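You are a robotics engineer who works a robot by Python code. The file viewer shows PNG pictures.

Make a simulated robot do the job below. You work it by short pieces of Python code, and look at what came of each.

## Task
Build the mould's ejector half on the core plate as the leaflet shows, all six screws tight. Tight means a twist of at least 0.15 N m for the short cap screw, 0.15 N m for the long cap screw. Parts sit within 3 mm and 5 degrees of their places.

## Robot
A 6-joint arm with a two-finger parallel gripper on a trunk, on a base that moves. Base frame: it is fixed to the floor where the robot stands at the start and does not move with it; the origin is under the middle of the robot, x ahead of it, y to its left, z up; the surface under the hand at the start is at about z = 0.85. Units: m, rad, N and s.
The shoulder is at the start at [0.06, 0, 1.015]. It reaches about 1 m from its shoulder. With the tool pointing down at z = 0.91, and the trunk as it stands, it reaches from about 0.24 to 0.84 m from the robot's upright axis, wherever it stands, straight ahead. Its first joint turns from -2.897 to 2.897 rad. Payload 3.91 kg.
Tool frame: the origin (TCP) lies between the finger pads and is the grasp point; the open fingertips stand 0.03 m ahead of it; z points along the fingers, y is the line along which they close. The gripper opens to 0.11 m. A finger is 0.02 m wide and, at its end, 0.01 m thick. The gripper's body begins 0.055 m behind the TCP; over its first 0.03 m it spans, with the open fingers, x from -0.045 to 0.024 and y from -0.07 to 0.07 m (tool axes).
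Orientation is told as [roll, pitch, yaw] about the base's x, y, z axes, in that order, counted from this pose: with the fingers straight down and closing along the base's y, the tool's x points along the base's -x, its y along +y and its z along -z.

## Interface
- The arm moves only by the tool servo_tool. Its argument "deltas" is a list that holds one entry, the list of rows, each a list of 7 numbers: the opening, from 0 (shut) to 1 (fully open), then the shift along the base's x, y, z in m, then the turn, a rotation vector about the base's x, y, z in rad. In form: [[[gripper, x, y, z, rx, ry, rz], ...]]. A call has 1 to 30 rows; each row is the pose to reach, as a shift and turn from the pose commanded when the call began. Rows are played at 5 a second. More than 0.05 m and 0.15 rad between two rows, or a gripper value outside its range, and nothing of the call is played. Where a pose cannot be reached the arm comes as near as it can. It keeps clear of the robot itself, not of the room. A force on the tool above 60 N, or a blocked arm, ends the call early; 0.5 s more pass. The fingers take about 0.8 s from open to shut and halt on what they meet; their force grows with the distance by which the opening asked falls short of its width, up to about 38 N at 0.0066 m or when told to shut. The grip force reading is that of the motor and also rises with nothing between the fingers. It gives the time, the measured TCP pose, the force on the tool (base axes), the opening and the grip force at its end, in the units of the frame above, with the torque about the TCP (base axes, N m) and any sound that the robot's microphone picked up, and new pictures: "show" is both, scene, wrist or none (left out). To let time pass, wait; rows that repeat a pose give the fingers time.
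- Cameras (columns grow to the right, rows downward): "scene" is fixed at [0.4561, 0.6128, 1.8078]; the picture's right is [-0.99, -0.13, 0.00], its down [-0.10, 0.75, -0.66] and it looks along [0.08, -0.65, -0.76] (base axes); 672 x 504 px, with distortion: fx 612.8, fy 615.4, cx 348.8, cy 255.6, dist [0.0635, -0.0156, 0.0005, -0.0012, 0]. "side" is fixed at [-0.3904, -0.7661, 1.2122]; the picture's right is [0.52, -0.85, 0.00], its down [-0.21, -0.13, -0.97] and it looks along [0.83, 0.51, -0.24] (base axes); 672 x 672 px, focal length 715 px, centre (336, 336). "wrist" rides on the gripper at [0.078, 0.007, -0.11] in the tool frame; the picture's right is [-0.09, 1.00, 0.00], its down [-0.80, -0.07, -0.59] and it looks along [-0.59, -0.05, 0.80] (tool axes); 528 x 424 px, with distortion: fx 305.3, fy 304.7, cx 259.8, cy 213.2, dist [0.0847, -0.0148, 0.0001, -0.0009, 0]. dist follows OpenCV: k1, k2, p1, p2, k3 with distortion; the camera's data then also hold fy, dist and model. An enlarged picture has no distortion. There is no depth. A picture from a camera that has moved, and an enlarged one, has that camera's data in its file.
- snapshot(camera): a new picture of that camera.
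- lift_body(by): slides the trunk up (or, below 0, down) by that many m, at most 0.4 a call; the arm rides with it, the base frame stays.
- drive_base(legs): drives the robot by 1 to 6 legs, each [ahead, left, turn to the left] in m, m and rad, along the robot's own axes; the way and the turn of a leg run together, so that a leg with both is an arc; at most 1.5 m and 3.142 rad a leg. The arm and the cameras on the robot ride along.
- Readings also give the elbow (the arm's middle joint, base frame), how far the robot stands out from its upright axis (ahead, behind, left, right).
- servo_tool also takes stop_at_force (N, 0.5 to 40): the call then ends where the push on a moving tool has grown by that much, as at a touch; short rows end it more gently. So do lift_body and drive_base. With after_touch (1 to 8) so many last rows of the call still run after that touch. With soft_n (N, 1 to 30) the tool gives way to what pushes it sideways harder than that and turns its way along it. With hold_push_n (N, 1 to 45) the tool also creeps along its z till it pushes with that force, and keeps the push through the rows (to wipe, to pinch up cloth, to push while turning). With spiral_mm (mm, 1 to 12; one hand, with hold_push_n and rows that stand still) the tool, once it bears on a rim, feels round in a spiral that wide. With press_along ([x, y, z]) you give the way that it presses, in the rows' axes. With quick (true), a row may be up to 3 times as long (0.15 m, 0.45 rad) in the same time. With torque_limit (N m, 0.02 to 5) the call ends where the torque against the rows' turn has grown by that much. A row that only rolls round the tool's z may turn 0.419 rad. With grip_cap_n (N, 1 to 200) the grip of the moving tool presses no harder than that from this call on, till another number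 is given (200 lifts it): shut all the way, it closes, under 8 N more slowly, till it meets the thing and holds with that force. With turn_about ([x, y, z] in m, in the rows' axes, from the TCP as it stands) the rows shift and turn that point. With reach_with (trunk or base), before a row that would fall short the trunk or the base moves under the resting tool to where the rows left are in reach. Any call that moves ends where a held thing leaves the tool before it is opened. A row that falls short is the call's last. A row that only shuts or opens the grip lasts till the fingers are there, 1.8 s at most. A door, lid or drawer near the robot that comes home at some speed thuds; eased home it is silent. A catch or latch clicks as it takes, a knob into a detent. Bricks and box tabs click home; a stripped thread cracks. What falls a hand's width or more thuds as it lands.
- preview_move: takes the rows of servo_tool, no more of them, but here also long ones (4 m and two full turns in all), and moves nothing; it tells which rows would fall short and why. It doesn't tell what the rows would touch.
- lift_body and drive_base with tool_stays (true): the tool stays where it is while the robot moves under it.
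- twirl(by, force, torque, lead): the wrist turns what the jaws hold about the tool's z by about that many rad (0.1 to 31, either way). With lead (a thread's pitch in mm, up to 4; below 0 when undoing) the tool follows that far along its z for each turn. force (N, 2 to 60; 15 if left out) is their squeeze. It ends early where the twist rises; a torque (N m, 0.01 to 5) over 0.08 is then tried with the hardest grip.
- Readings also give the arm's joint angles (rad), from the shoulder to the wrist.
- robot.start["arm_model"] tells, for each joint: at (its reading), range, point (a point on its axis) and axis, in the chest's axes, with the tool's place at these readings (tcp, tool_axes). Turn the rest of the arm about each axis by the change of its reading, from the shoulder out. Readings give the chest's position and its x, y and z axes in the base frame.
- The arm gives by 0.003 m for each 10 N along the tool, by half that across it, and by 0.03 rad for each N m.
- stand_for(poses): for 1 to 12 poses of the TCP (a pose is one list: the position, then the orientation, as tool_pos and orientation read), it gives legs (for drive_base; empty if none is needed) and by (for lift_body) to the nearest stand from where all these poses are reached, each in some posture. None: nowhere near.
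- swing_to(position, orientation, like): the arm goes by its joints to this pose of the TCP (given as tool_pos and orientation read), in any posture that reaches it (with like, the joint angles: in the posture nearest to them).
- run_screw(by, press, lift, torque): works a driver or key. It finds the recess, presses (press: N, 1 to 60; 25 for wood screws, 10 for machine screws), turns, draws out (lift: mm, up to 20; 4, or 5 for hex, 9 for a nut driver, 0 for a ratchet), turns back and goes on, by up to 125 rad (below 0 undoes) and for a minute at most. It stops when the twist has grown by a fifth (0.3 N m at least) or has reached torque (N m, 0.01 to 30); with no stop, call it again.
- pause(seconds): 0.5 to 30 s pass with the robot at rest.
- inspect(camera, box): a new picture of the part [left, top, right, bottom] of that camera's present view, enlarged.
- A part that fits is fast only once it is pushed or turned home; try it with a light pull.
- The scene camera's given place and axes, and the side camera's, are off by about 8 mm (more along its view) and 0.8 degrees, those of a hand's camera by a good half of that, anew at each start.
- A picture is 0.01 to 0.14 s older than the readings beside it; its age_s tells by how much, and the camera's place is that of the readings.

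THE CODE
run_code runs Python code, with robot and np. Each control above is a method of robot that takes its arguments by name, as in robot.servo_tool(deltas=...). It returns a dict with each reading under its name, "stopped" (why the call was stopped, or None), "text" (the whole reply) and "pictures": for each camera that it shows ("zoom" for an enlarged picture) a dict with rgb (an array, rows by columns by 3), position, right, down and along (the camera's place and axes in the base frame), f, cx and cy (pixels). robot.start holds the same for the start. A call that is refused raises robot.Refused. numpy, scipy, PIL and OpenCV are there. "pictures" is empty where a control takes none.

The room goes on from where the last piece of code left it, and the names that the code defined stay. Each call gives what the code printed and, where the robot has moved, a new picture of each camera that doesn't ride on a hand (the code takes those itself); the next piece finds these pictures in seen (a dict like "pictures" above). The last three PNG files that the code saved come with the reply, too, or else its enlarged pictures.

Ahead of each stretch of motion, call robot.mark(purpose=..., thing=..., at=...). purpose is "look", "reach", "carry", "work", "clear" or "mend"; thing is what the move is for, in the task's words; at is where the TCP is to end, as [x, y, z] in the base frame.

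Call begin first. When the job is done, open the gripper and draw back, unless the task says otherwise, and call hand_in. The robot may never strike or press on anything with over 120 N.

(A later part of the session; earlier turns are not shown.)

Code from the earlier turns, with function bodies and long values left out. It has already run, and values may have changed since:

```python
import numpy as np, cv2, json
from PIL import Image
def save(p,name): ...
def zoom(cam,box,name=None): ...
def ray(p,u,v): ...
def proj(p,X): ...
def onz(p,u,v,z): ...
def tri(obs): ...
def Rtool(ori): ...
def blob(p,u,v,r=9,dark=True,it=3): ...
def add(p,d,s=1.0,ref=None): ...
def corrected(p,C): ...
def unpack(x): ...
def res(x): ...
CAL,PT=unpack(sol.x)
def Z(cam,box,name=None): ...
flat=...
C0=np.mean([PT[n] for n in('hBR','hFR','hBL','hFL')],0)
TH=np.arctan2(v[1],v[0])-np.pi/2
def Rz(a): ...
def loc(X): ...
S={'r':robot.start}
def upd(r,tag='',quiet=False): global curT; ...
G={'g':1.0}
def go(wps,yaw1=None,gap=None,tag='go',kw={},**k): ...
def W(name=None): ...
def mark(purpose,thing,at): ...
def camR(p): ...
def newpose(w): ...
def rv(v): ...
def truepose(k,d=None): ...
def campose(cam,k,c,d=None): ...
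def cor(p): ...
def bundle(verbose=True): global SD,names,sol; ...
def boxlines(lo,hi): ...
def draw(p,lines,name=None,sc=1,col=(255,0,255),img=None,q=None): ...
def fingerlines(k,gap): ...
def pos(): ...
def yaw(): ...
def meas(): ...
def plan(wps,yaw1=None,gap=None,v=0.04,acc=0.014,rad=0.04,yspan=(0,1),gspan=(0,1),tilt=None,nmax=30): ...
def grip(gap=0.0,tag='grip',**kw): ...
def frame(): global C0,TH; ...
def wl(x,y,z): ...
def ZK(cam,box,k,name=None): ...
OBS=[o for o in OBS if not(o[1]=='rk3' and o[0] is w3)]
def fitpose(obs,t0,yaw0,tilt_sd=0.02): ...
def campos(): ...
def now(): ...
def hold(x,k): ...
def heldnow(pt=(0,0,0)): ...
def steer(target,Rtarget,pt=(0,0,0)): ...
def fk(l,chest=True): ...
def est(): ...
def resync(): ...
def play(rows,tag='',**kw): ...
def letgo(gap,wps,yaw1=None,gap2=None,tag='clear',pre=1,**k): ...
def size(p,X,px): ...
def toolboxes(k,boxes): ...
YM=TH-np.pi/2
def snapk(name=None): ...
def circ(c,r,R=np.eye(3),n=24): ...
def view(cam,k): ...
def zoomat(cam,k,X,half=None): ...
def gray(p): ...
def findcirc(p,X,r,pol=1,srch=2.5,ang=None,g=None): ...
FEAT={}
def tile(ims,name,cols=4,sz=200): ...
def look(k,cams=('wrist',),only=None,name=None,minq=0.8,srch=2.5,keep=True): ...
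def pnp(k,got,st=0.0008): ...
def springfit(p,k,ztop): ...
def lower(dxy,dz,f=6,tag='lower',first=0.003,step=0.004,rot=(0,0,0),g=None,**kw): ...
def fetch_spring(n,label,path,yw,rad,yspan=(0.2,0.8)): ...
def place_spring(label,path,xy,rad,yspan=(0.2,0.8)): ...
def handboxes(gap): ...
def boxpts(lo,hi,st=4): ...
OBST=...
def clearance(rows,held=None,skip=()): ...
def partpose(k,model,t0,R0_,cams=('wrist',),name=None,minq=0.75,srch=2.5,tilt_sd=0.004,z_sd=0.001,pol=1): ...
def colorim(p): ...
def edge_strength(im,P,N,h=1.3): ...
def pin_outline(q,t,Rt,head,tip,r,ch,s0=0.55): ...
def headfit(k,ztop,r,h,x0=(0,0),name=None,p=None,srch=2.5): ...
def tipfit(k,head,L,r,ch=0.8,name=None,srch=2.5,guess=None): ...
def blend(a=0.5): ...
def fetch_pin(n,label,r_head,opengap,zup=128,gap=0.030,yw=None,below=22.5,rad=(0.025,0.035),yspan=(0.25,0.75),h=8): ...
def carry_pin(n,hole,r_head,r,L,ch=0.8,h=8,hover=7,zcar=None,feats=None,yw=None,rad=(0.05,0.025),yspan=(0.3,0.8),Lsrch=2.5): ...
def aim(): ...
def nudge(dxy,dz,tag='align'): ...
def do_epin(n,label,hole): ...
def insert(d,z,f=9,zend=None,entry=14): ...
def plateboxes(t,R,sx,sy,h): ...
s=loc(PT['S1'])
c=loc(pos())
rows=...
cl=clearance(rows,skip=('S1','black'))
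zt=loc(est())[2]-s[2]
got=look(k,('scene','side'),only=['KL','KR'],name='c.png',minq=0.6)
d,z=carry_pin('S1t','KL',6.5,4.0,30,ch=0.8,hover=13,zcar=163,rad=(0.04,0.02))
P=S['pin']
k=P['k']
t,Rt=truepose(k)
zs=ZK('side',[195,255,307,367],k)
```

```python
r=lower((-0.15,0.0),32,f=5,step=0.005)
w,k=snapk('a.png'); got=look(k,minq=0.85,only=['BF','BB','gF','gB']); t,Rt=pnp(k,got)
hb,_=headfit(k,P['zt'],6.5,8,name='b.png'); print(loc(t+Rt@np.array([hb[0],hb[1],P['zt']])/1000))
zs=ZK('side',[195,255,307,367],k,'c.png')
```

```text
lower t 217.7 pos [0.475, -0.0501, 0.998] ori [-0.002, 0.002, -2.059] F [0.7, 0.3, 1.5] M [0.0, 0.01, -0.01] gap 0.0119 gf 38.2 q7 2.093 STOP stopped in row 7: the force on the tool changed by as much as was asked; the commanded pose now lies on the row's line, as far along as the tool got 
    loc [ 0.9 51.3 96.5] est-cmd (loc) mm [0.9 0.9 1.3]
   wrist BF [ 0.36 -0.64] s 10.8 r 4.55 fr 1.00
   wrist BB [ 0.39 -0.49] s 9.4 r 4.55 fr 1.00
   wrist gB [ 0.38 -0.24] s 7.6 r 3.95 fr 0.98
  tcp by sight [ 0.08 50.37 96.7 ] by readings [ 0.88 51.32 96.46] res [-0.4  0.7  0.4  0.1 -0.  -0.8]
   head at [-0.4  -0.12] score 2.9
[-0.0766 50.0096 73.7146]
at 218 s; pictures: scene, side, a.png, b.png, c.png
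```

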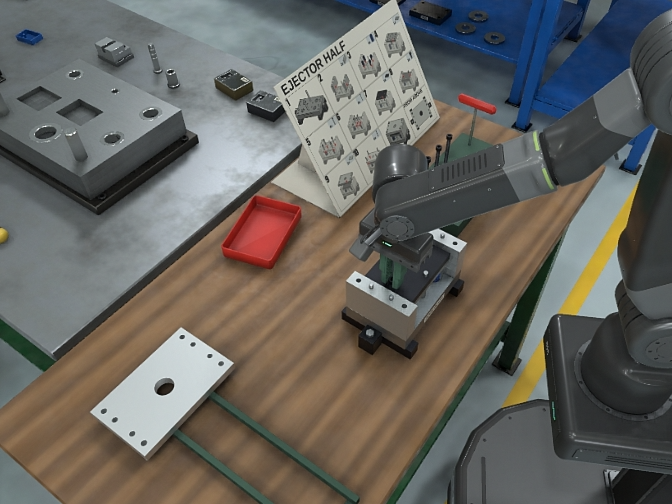

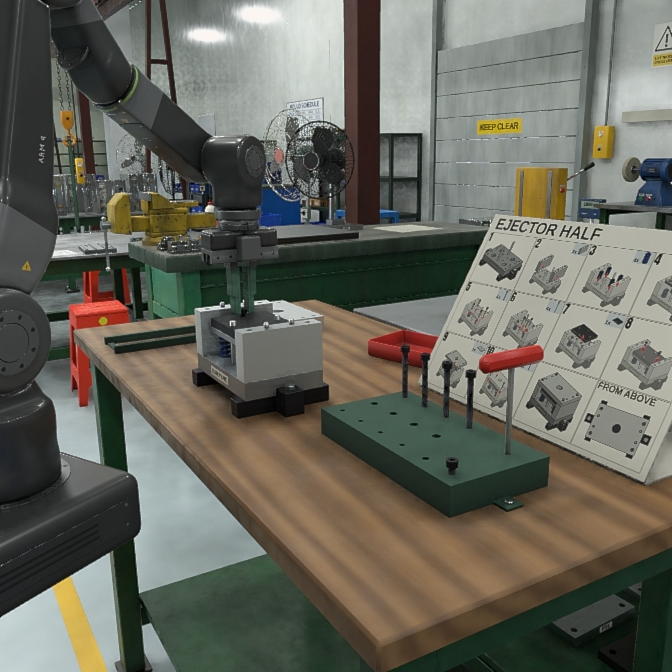

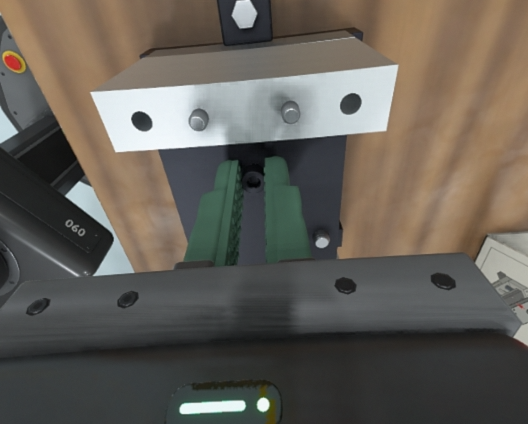

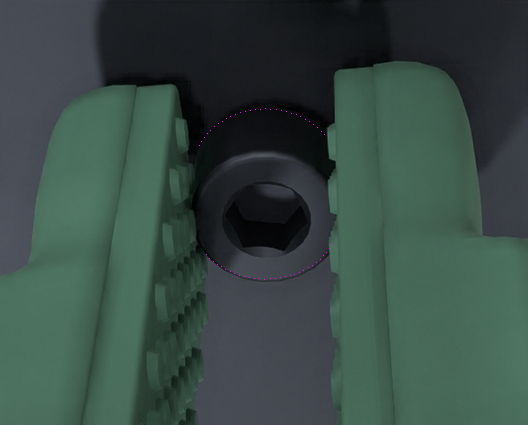

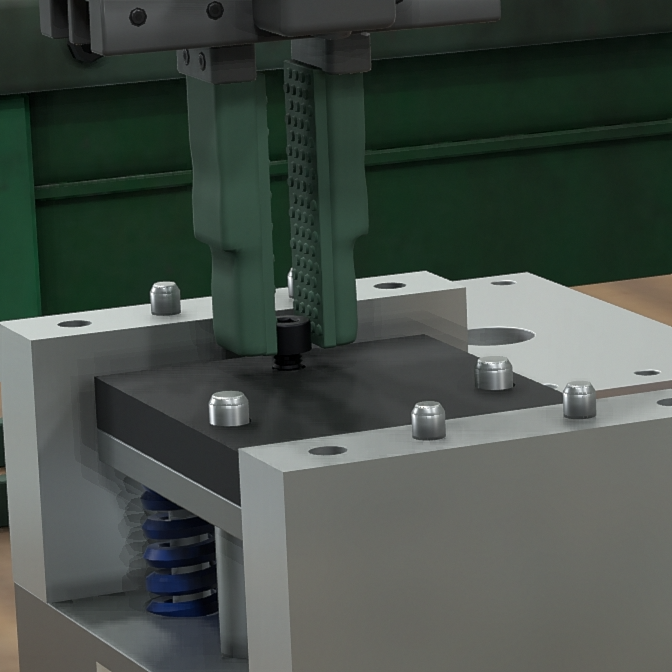

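```python
def q7(): return S['r']['joint angles'][-1]
def rollrows(ang,dz=0.0,g=None,step=0.41,ease=True):
    """ang>0: clockwise seen from above (about the tool's z); dz mm down, spread over the turn"""
    ax=S['Rc'][:,2]; n=int(np.ceil(abs(ang)/step))
    return [[G['g'] if g is None else g,0,0,-dz/1000*(i+1)/n,*(ax*ang*(i+1)/n)] for i in range(n)]
rows=rollrows(-1.62-q7()); print(robot.preview_move(deltas=[rows])['text'])
mark('work','first short cap screw',pos())
r=play(rows,'back',torque_limit=0.3)
if not r['stopped']:
    rows=rollrows(2.68-q7(),dz=1.2)
    try: r=play(rows,'stroke',torque_limit=0.25)
    except robot.Refused as e: print('refused',e)
w,k=snapk('a.png'); zs=ZK('side',[195,255,307,367],k,'c.png')
```

```text
every row is in reach
back t 221.4 pos [0.4751, -0.0506, 0.9978] ori [0.007, -0.007, 1.654] F [-2.7, 0.4, 0.5] M [-0.01, -0.02, -0.13] gap 0.0115 gf 38.1 q7 -1.623   
    loc [ 1.3 50.7 96.4] est-cmd (loc) mm [ 0.5 -0.6 -0.1]
stroke t 224.0 pos [0.4741, -0.0511, 0.9983] ori [-0.002, 0.0, -2.657] F [-3.0, 0.2, 1.5] M [0.03, 0.06, 0.01] gap 0.0114 gf 37.8 q7 2.686   
    loc [ 0.8 50.4 96.1] est-cmd (loc) mm [-0.1 -1.   0.8]
at 224 s; pictures: scene, side, a.png, c.png
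```

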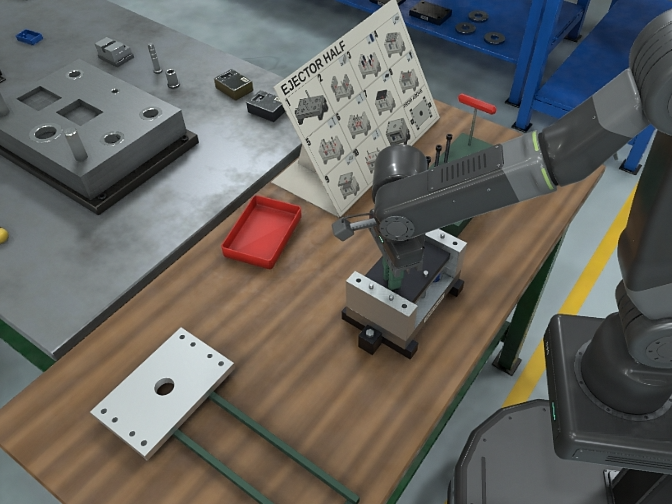

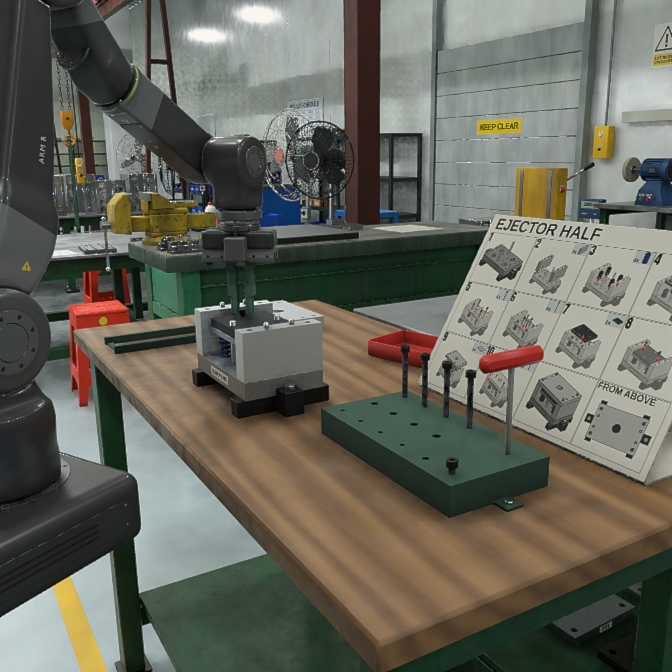

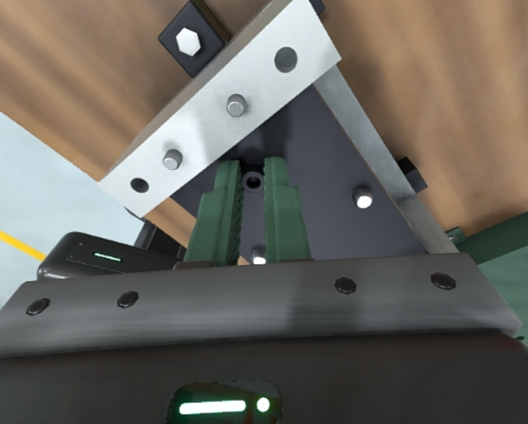

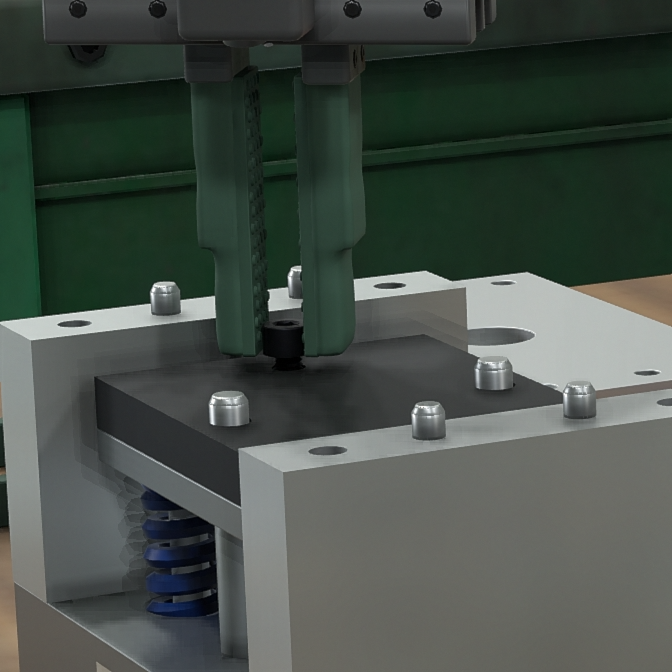

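```python
def headz(k,xy,z0,cam='side'):
    """height of a screw head's top from the side camera (dark blob's top edge)"""
    X=wl(xy[0],xy[1],z0); p=zoomat(cam,k,X,56); return p,proj(cor(p),X)
def goback(qa,lift,dz=0.0,opengap=0.019,dxy=(0,0)):
    ang=qa-q7(); ax=S['Rc'][:,2]; n=int(np.ceil(abs(ang)/0.42)); g=opengap/0.11; d=Rz(TH)@np.array([dxy[0],dxy[1],0])/1000
    rows=[[g,0,0,0,0,0,0]]
    for i in range(1,n+1):
        h=min(1,i/2.0,(n-i)/2.5)
        rows.append([g,d[0]*i/n,d[1]*i/n,(lift*h-dz*i/n)/1000,*(ax*ang*i/n)])
    rows.append([0]+rows[-1][1:])
    return play(rows,'wind back',quick=True)
def stroke(qb,pitch=1.25,lim=0.25):
    ang=qb-q7(); r=play(rollrows(ang,dz=ang/2/np.pi*pitch),'stroke',torque_limit=lim); return r
r=goback(-1.62,11,dxy=(-0.5,0.1))
r=stroke(2.68)
w,k=snapk('a.png'); zs=ZK('side',[195,255,307,367],k,'c.png')
```

```text
wind back t 227.5 pos [0.4758, -0.049, 0.9961] ori [0.01, -0.005, 1.66] F [-2.4, 0.2, 0.9] M [0.04, 0.05, 0.02] gap 0.012 gf 38.2 q7 -1.625   
    loc [ 1.  52.1 94.1] est-cmd (loc) mm [ 0.7  0.7 -1.2]
stroke t 230.4 pos [0.4727, -0.0518, 0.9949] ori [0.004, -0.005, -2.655] F [-1.6, -2.8, 0.0] M [-0.04, -0.02, 0.03] gap 0.012 gf 38.1 q7 2.695   
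    loc [ 0.2 49.8 93.5] est-cmd (loc) mm [-0.1 -1.6 -0.9]
at 230 s; pictures: scene, side, a.png, c.png
```

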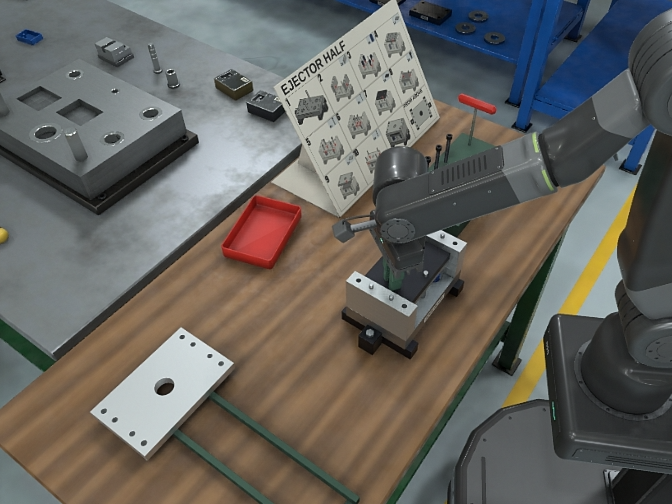

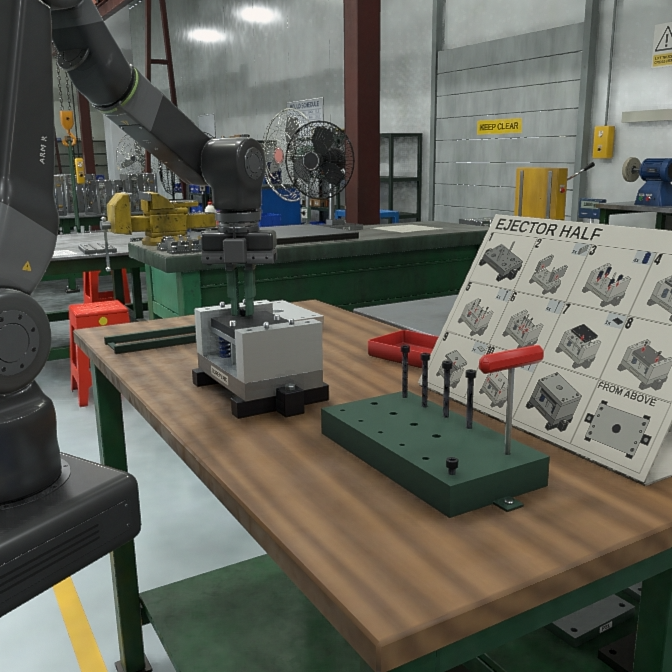

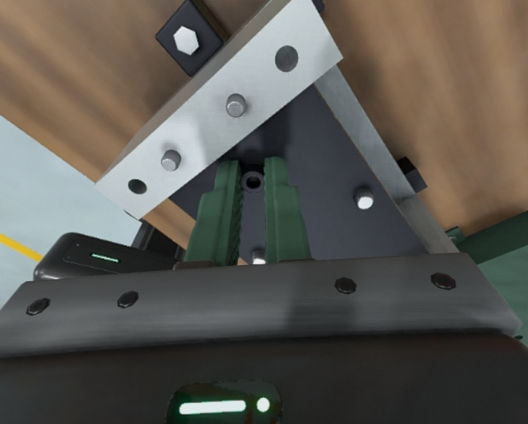

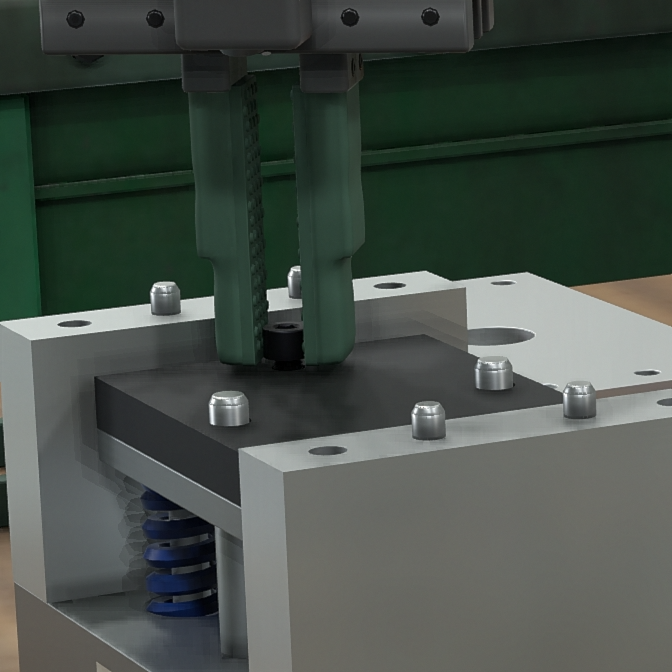

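```python
for i in range(4):
    r=goback(-1.62,12,dz=-0.6)
    if r['stopped']: break
    r=stroke(2.68)
    if r['stopped']: break
w,k=snapk('a.png'); zs=ZK('side',[195,255,307,367],k,'c.png')
```

```text
wind back t 234.4 pos [0.4739, -0.0519, 0.9946] ori [0.004, -0.004, 1.664] F [-2.0, -2.8, -0.4] M [-0.06, 0.01, 0.02] gap 0.0122 gf 38.3 q7 -1.634   
    loc [ 1.2 49.7 93.6] est-cmd (loc) mm [ 0.8 -1.7 -1.4]
stroke t 237.1 pos [0.4741, -0.0508, 0.9956] ori [0.0, -0.001, -2.653] F [0.2, -2.8, 0.3] M [0.01, -0.03, 0.0] gap 0.0121 gf 38.0 q7 2.69   
    loc [ 0.8 50.8 93.4] est-cmd (loc) mm [ 0.5 -0.7 -0.7]
wind back t 240.6 pos [0.474, -0.0507, 0.9968] ori [0.004, -0.008, 1.661] F [-1.2, 0.1, 0.6] M [0.03, 0.01, 0.0] gap 0.0123 gf 37.9 q7 -1.632   
    loc [ 0.4 51.  94.8] est-cmd (loc) mm [ 0.  -0.4  0.1]
stroke t 243.2 pos [0.4746, -0.051, 0.9949] ori [0.001, -0.002, -2.651] F [-1.9, -2.0, -0.7] M [-0.03, -0.02, 0.04] gap 0.0123 gf 37.9 q7 2.69   
    loc [ 0.6 50.5 93.5] est-cmd (loc) mm [ 0.2 -1.  -0.4]
wind back t 246.8 pos [0.4741, -0.05, 0.9965] ori [0.01, -0.004, 1.66] F [-1.5, 0.6, -0.1] M [0.0, 0.05, -0.02] gap 0.0122 gf 38.1 q7 -1.628   
    loc [ 0.4 51.3 94.7] est-cmd (loc) mm [ 0.  -0.1  0.2]
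stroke t 249.4 pos [0.474, -0.0505, 0.9961] ori [0.002, -0.003, -2.649] F [-2.8, -2.7, 0.5] M [0.0, 0.0, 0.02] gap 0.0122 gf 37.7 q7 2.688   
    loc [ 0.2 50.7 93.8] est-cmd (loc) mm [-0.1 -0.7  0.2]
wind back t 253.2 pos [0.4737, -0.05, 0.9958] ori [0.008, -0.004, 1.657] F [0.5, 1.2, -0.3] M [0.01, -0.01, 0.0] gap 0.0116 gf 37.7 q7 -1.627   
    loc [-0.1 51.2 94.4] est-cmd (loc) mm [-0.4 -0.2  0.1]
stroke t 255.9 pos [0.4728, -0.05, 0.9958] ori [0.003, -0.005, -2.647] F [-1.7, -2.6, 2.1] M [-0.03, -0.01, 0.17] gap 0.0117 gf 38.5 q7 2.688   
    loc [-0.3 50.6 94. ] est-cmd (loc) mm [-0.7 -0.8  0.6]
at 256 s; pictures: scene, side, a.png, c.png
```

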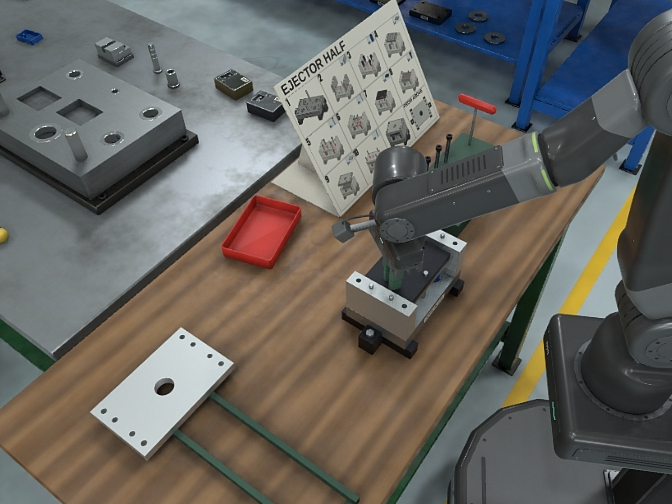

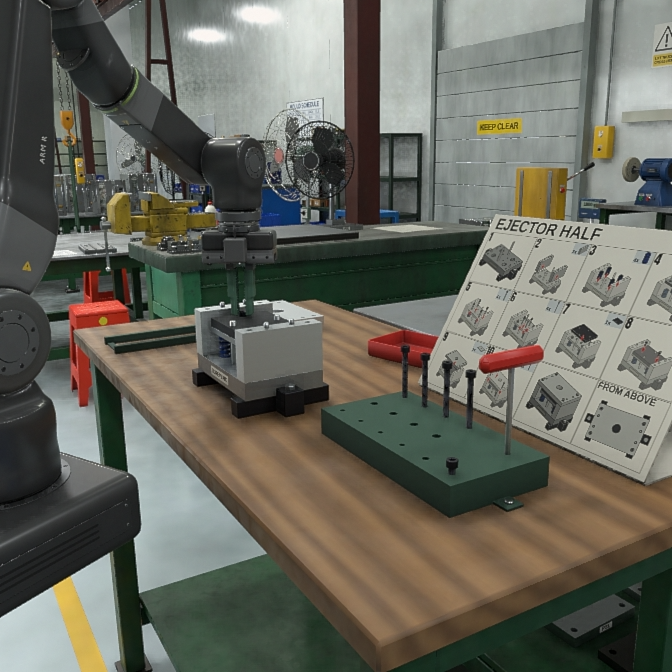

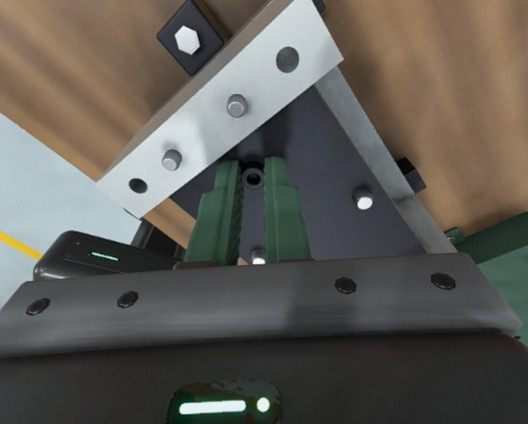

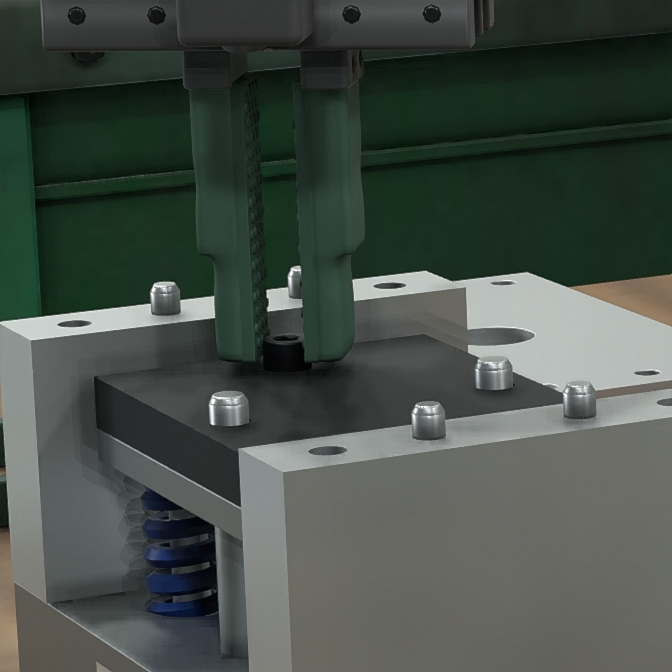

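```python
za=ZK('wrist',[209,142,297,212],k)
r=play(rollrows(0.26,step=0.066),'snug',torque_limit=0.3)
w,k=snapk(); zb=ZK('wrist',[209,142,297,212],k)
def bright(p,g=2.2): return np.clip(np.asarray(p['rgb']).astype(float)*g,0,255).astype(np.uint8)
Image.fromarray(np.hstack([bright(za),bright(zb)])).save('a.png')
```

```text
snug t 257.2 pos [0.4756, -0.0511, 0.9955] ori [-0.001, 0.003, -2.904] F [1.4, 1.1, 1.5] M [0.02, -0.01, 0.06] gap 0.0117 gf 37.9 q7 2.939   
    loc [ 1.4 50.8 93.8] est-cmd (loc) mm [ 1.  -0.6  0.4]
at 257 s; pictures: scene, side, a.png
```

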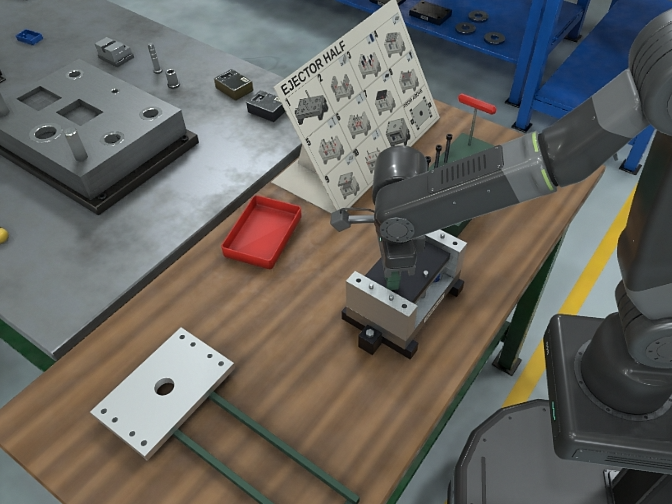

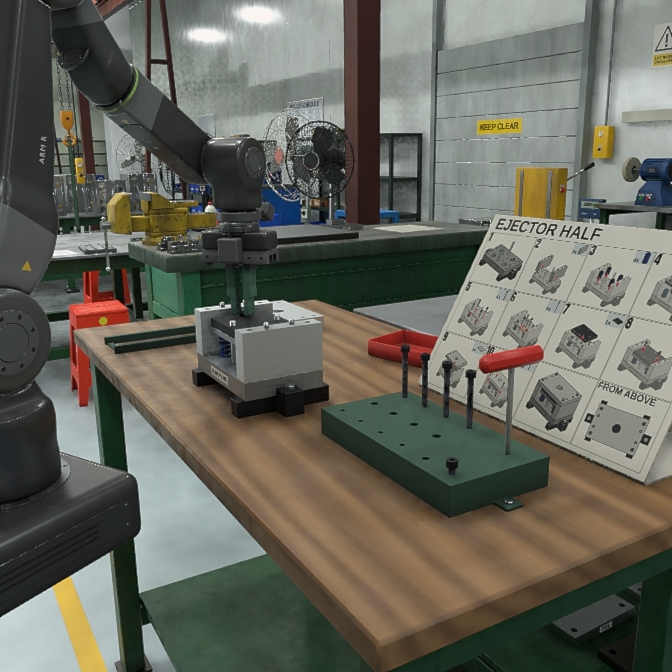

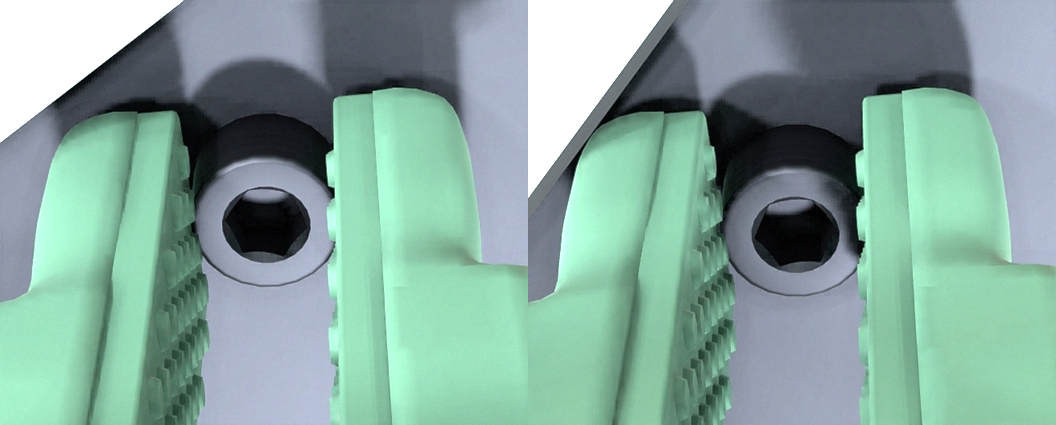

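```python
def unwrap(y):
    y0=yaw(); return y0+((y-y0+np.pi)%(2*np.pi)-np.pi)
FEAT.pop('KL'); blend(0.4)
c=loc(pos()); mark('clear','first short cap screw',wl(c[0],c[1],125)); grip(0.016,'open')
s=loc(PT['S2']); mark('reach','second short cap screw',wl(s[0],s[1],s[2]+22)); S['last']='second short cap screw'
Y2=unwrap(TH-np.radians(152)); print(yaw(),Y2)
rows=plan([wl(c[0],c[1],135),wl(s[0]-15,s[1]+10,130),wl(s[0],s[1],s[2]+45),wl(s[0],s[1],s[2]+22.5)],Y2,0.028,rad=[0.02,0.04,0.015],gspan=(0.2,0.6),yspan=(0.2,0.6),acc=0.012)
cl=clearance(rows,skip=('S2','black')); print(cl); print(robot.preview_move(deltas=[rows.tolist()])['text'])
```

```text
open t 257.9 pos [0.4754, -0.0514, 0.995] ori [-0.001, 0.003, -2.906] F [0.2, -0.6, -0.2] M [0.01, -0.01, 0.01] gap 0.0157 gf 0.0 q7 2.941   
    loc [ 1.4 50.6 93.5] est-cmd (loc) mm [ 0.6 -0.6 -0. ]
    ['mean force: [0.1, -0.02, 0.88]']
-2.90599775421852 -3.1432703293165165
{'handle': (np.float64(9.3), 18), 'spacerB': (np.float64(1.4), 0), 'dowels': (np.float64(15.1), 0)}
every row is in reach
at 258 s; pictures: scene, side
```

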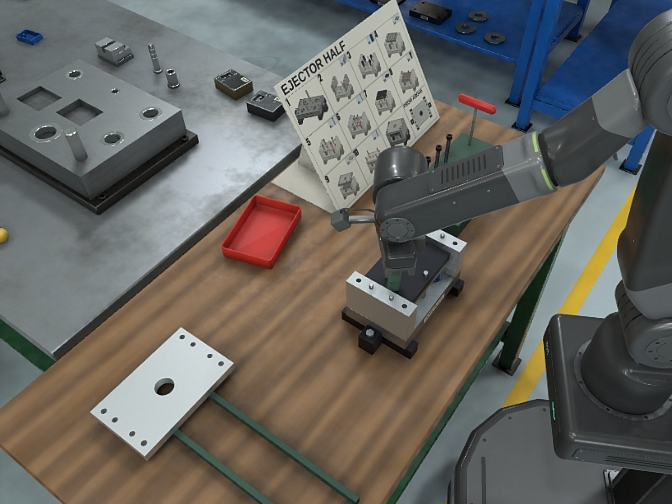

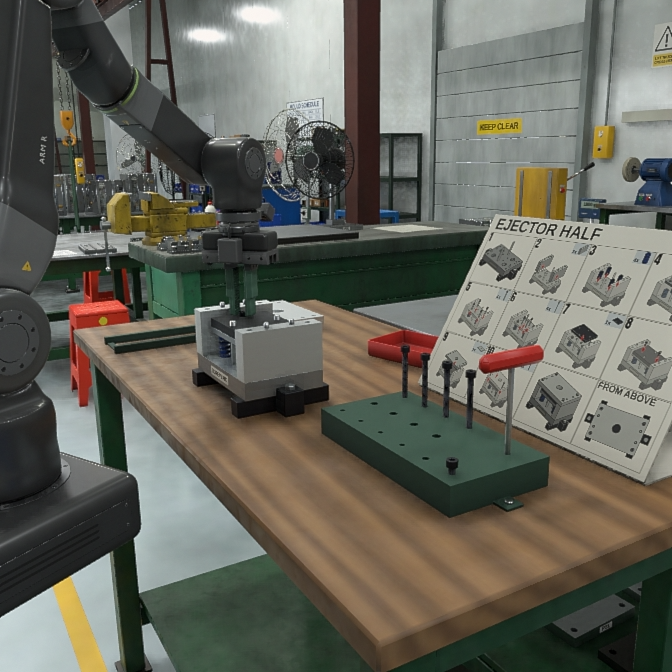

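```python
play(rows,'toS2'); OBST.pop('S2')
w,k=snapk('a.png'); zt=loc(est())[2]-s[2]
hb,img=headfit(k,zt,6.5,8,srch=3.5,name='b.png')
c=loc(pos()); H=loc(PT['KR'])
rows=plan([wl(c[0],c[1],55),wl(c[0]-15,c[1]+12,150),wl(H[0],H[1],145),wl(H[0],H[1],120)],unwrap(YM),0.012,rad=[0.012,0.04,0.018],yspan=(0.3,0.8),acc=0.012)
rows[:,0]=0.11; print(clearance(rows,([-6.5,-6.5,22],[6.5,6.5,50]),skip=('black',)))
```

```text
toS2 t 262.5 pos [0.2535, -0.5044, 0.925] ori [0.003, 0.001, 3.14] F [0.0, -0.8, -0.8] M [0.0, 0.01, -0.02] gap 0.0268 gf 0.1 q7 2.063   
    loc [  19.9 -453.5   22.1] est-cmd (loc) mm [ 0.1 -1.2  0.2]
   head at [-0.49 -1.12] score 3.4
{'handle': (np.float64(9.3), 0), 'spacerA': (np.float64(14.7), 21), 'dowels': (np.float64(17.0), 19)}
at 263 s; pictures: scene, side, a.png, b.png
```

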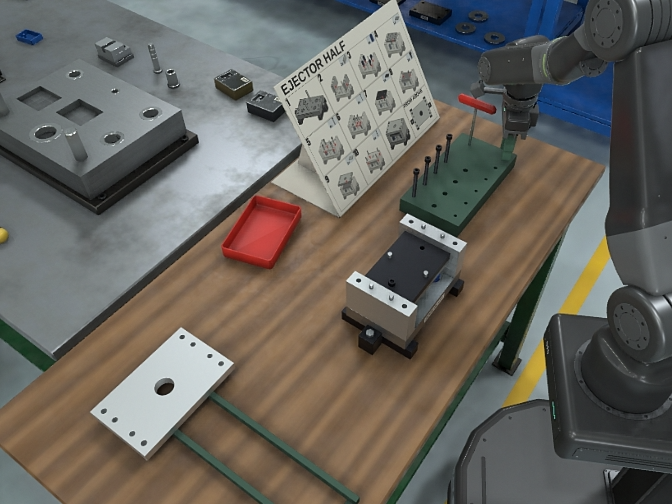

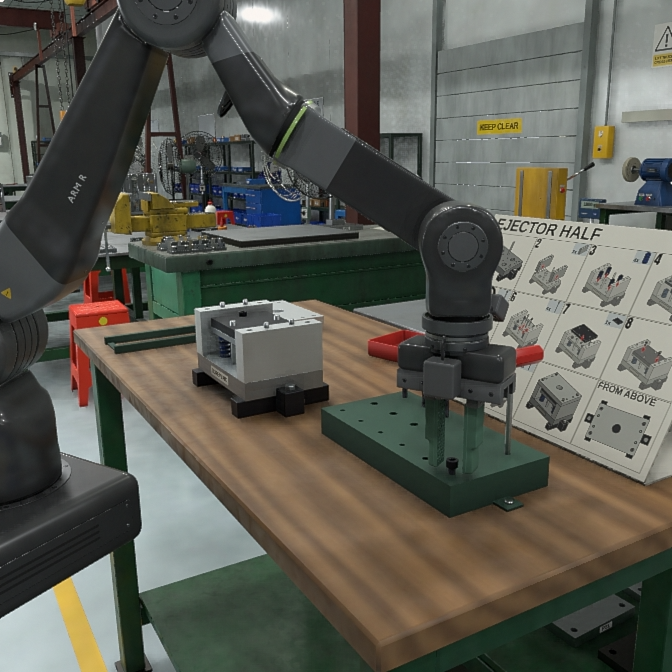

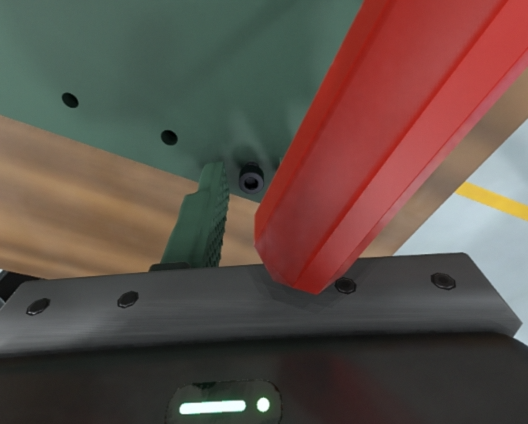

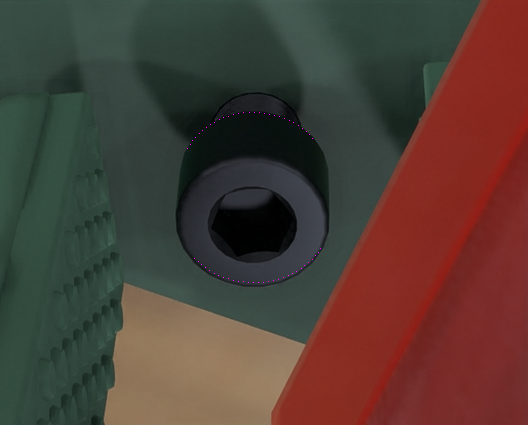

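```python
grip(); blend(0.6)
w,kg=snapk(); zt=loc(est())[2]-s[2]; hb,_=headfit(kg,zt,6.5,8)
mark('carry','second short cap screw',wl(H[0],H[1],96.5)); c=loc(pos())
go([wl(c[0],c[1],55),wl(c[0]-15,c[1]+12,150),wl(H[0],H[1]-hb[0],145),wl(H[0],H[1]-hb[0],61+8+27.3+zt)],unwrap(YM),rad=[0.012,0.04,0.018],yspan=(0.3,0.8),acc=0.012,tag='carry')
S['pin']=dict(zt=zt,L=27.3,r=4.0,ch=1.2,rh=6.5,h=8,hole='KR',feats=['AF','AB','gF','gB'])
d,z=aim(); P=S['pin']; t,Rt=truepose(P['k']); d=H[:2]-loc(t+Rt@np.array([*P['head'],zt+27])/1000)[:2]; print(d)
if np.abs(d).max()<2.3: r=lower(d*0.9,z-(73.7+zt)+2.5,f=5,step=0.005)
```

```text
grip t 263.3 pos [0.2546, -0.504, 0.9244] ori [0.003, 0.001, 3.14] F [-0.1, -0.1, -0.7] M [0.0, 0.03, 0.01] gap 0.012 gf 38.0 q7 2.065   
    loc [  19.9 -452.8   21.5] est-cmd (loc) mm [ 0.1 -0.6 -0.4]
    ['mean force: [-0.15, 0.17, 0.05]']
   head at [-1.03 -0.05] score 3.3
carry t 268.3 pos [0.4264, -0.1387, 1.0223] ori [0.004, -0.002, -2.06] F [0.1, 0.2, 0.3] M [0.0, 0.0, -0.02] gap 0.012 gf 37.5 q7 1.868   
    loc [  0.  -50.5 119.8] est-cmd (loc) mm [-0.3 -1.2  1.4]
   wrist AF [ 0.64 -0.27] s 11.3 r 4.50 fr 1.00
   wrist AB [ 0.42 -0.04] s 10.2 r 4.50 fr 1.00
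   wrist gF [ 0.72 -0.06] s 8.4 r 3.90 fr 1.00
   wrist gB [0.52 0.06] s 8.0 r 3.95 fr 1.00
  tcp by sight [ -0.78 -50.39 119.72] by readings [  0.03 -50.49 119.8 ] res [-0.1  0.5  0.3 -0.6 -0.2  0.3 -0.1 -0.2]
   head at [-0.96 -0.12] score 6.7
   tip at [-0.66 -0.1  49.42] score 4.6
   tip [ -0.68 -51.16  70.31] head [ -0.81 -51.4   97.61] hole [  0.29 -50.29  61.2 ]
[0.9898 1.1699]
lower t 269.6 pos [0.4283, -0.1371, 1.0112] ori [0.004, -0.004, -2.06] F [0.3, 0.1, 0.4] M [0.06, 0.02, 0.01] gap 0.012 gf 37.7 q7 1.871 STOP stopped in row 4: the force on the tool changed by as much as was asked; the commanded pose now lies on the row's line, as far along as the tool got 
    loc [  1.7 -48.1 109.2] est-cmd (loc) mm [ 0.6  0.1 17.2]
at 270 s; pictures: scene, side, a.png, b.png
```

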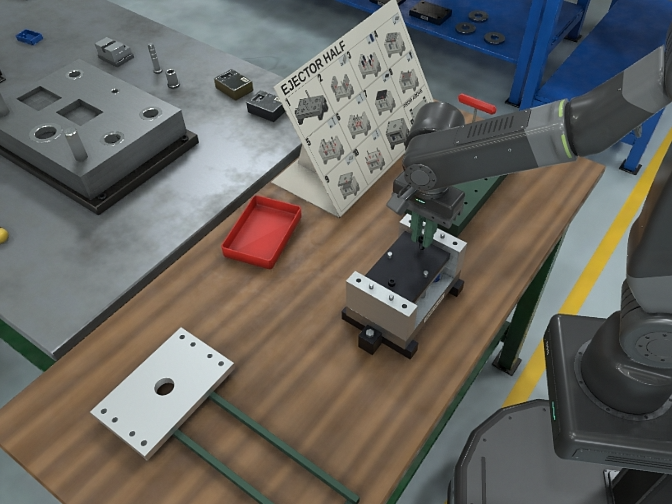

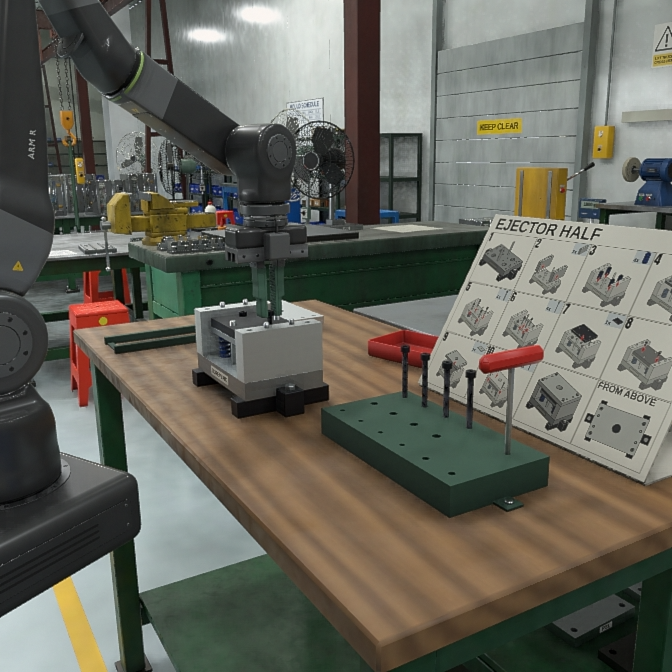

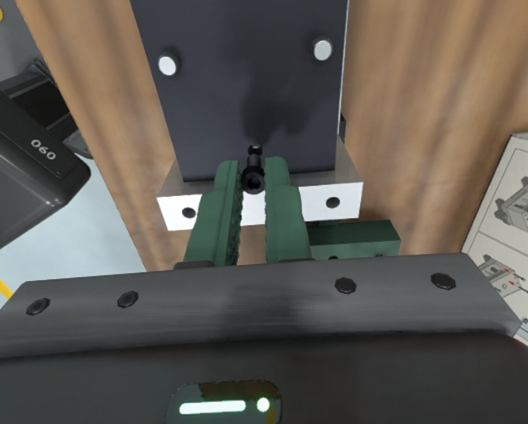

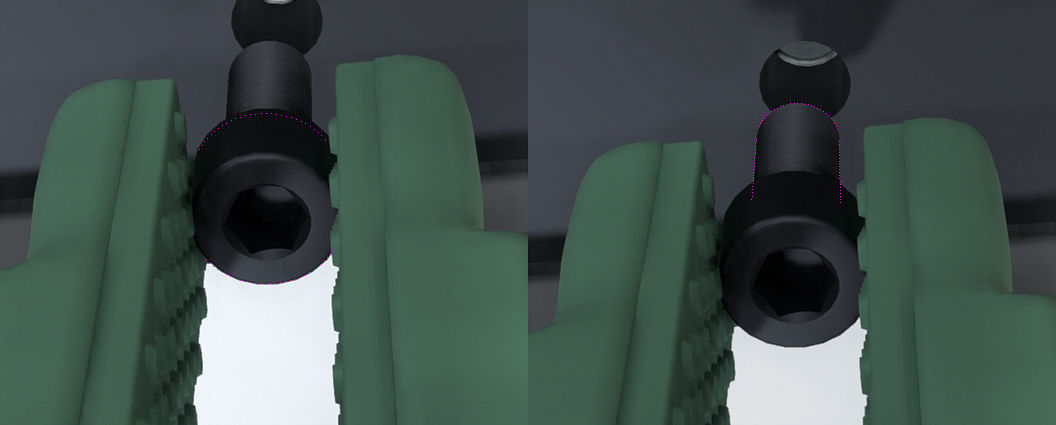

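```python
d,z=aim(); t,Rt=truepose(P['k']); d=H[:2]-loc(t+Rt@np.array([*P['head'],zt+27])/1000)[:2]; print(d)
mark('mend','second short cap screw',wl(H[0],H[1],96.5))
if np.abs(d).max()<2.3: r=lower(d*0.9,z-(73.7+zt)+2.5,f=6,step=0.004,first=0.0002)
```

```text
wrist AF [ 0.69 -0.31] s 11.7 r 4.50 fr 1.00
   wrist AB [ 0.44 -0.21] s 10.3 r 4.50 fr 1.00
   wrist gF [ 0.7  -0.12] s 8.7 r 3.85 fr 1.00
   wrist gB [ 0.51 -0.05] s 8.0 r 3.95 fr 1.00
  tcp by sight [  1.38 -48.28 109.84] by readings [  1.74 -48.14 109.18] res [-0.2  0.3  0.2 -0.3 -0.1  0.2 -0.1 -0.1]
   head at [-0.54  0.02] score 3.9
   tip at [-0.73 -0.1  49.42] score 3.6
   tip [  1.43 -49.16  60.43] head [  1.47 -48.88  87.73] hole [  0.29 -50.29  61.2 ]
[-1.2582 -1.3224]
lower t 271.6 pos [0.4277, -0.1387, 0.9978] ori [0.004, -0.004, -2.058] F [-2.7, 0.8, 1.8] M [0.02, 0.02, 0.03] gap 0.012 gf 37.9 q7 1.871 STOP stopped in row 6: the force on the tool changed by as much as was asked; the commanded pose now lies on the row's line, as far along as the tool got 
    loc [  1.1 -49.2  95.2] est-cmd (loc) mm [0.5 0.1 2.5]
at 272 s; pictures: scene, side, a.png, b.png
```

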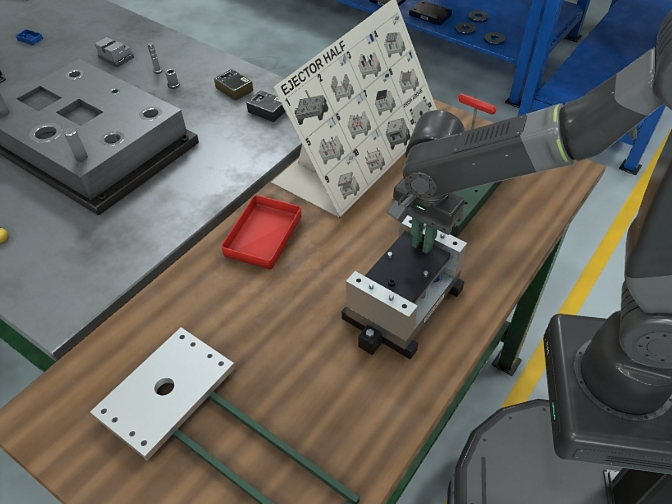

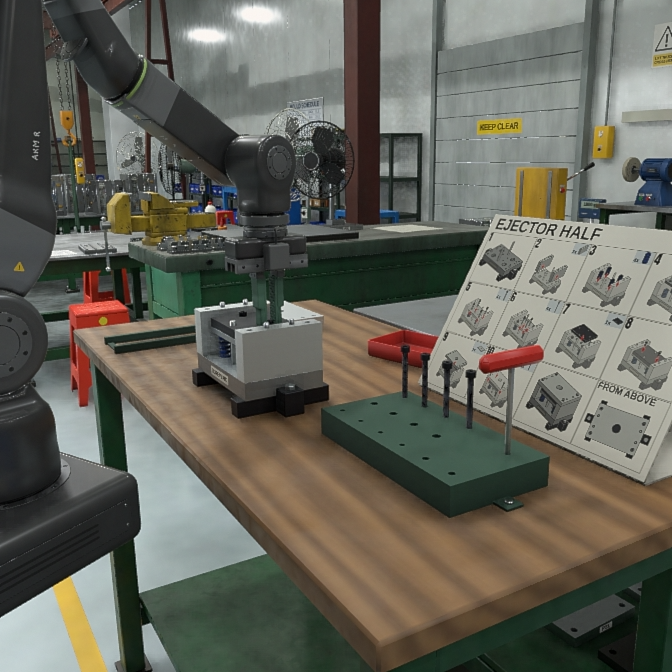

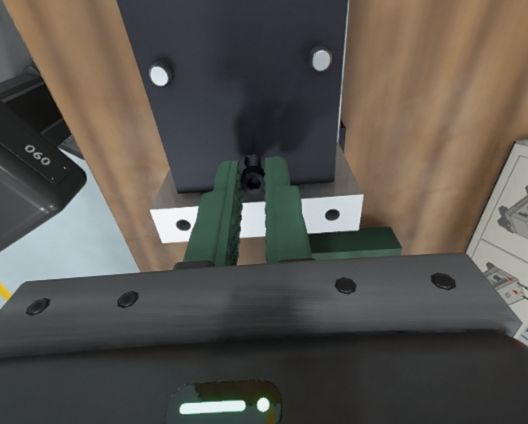

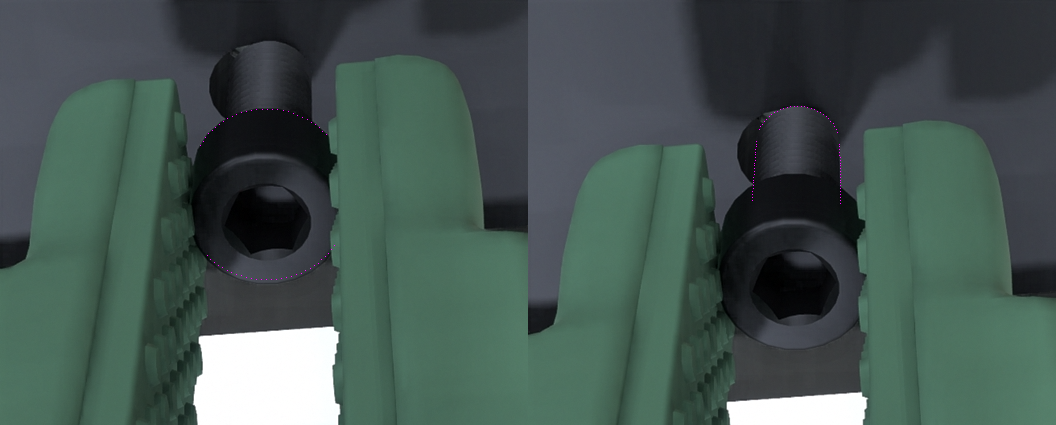

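```python
mark('work','second short cap screw',pos())
play(rollrows(0.6,dz=0.15,step=0.3),'start',torque_limit=0.25)
c=loc(pos()); mark('clear','second short cap screw',wl(c[0],c[1],125)); grip(0.018,'open')
ky=(loc(PT['kyA'])+loc(PT['kyB']))/2; kb=loc(PT['keyb']); print(ky,kb)
KX,KY=(ky[:2]+2*kb[:2])/3
mark('reach','hex key',wl(KX,KY,88)); S['last']='hex key'
rows=plan([wl(c[0],c[1],160),wl(KX,KY,160),wl(KX,KY,88)],TH,0.044,rad=[0.035,0.025],gspan=(0.2,0.6),yspan=(0.1,0.8),acc=0.012)
cl=clearance(rows,skip=('black',)); print(len(rows),cl)
play(rows,'toKey')
w,k=snapk('a.png'); zs=ZK('side',[440,310,600,470],k,'b.png'); zc=ZK('scene',[420,55,540,165],k,'c.png')
```

```text
start t 272.4 pos [0.4281, -0.1389, 0.9976] ori [0.005, -0.002, -2.66] F [-2.2, -2.0, 0.8] M [-0.01, 0.05, 0.04] gap 0.012 gf 37.5 q7 2.48   
    loc [  1.1 -49.4  94.9] est-cmd (loc) mm [ 0.  -0.3 -0.1]
open t 274.1 pos [0.4274, -0.138, 0.9972] ori [0.008, 0.005, -2.664] F [-0.1, -0.7, 0.3] M [-0.03, 0.01, 0.04] gap 0.018 gf 0.1 q7 2.475   
    loc [  0.6 -49.4  94.6] est-cmd (loc) mm [-0.5 -0.2 -0.4]
    ['mean force: [-0.24, -0.65, 0.52]']
[ 104.9311 -445.8149   93.3346] [ 104.8776 -445.6935  -16.2692]
30 {'handle': (np.float64(12.4), 26), 'shaft': (np.float64(17.7), 27), 'spacerA': (np.float64(3.4), 0), 'dowels': (np.float64(13.3), 0)}
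toKey t 281.2 pos [0.3313, -0.5367, 0.9888] ori [0.002, 0.006, -0.496] F [-0.3, -0.6, 0.8] M [0.04, 0.01, -0.01] gap 0.0439 gf 0.0 q7 -0.497   
    loc [ 103.2 -446.1   86.9] est-cmd (loc) mm [-1.7 -0.4 -1.1]
at 281 s; pictures: scene, side, a.png, b.png, c.png
```

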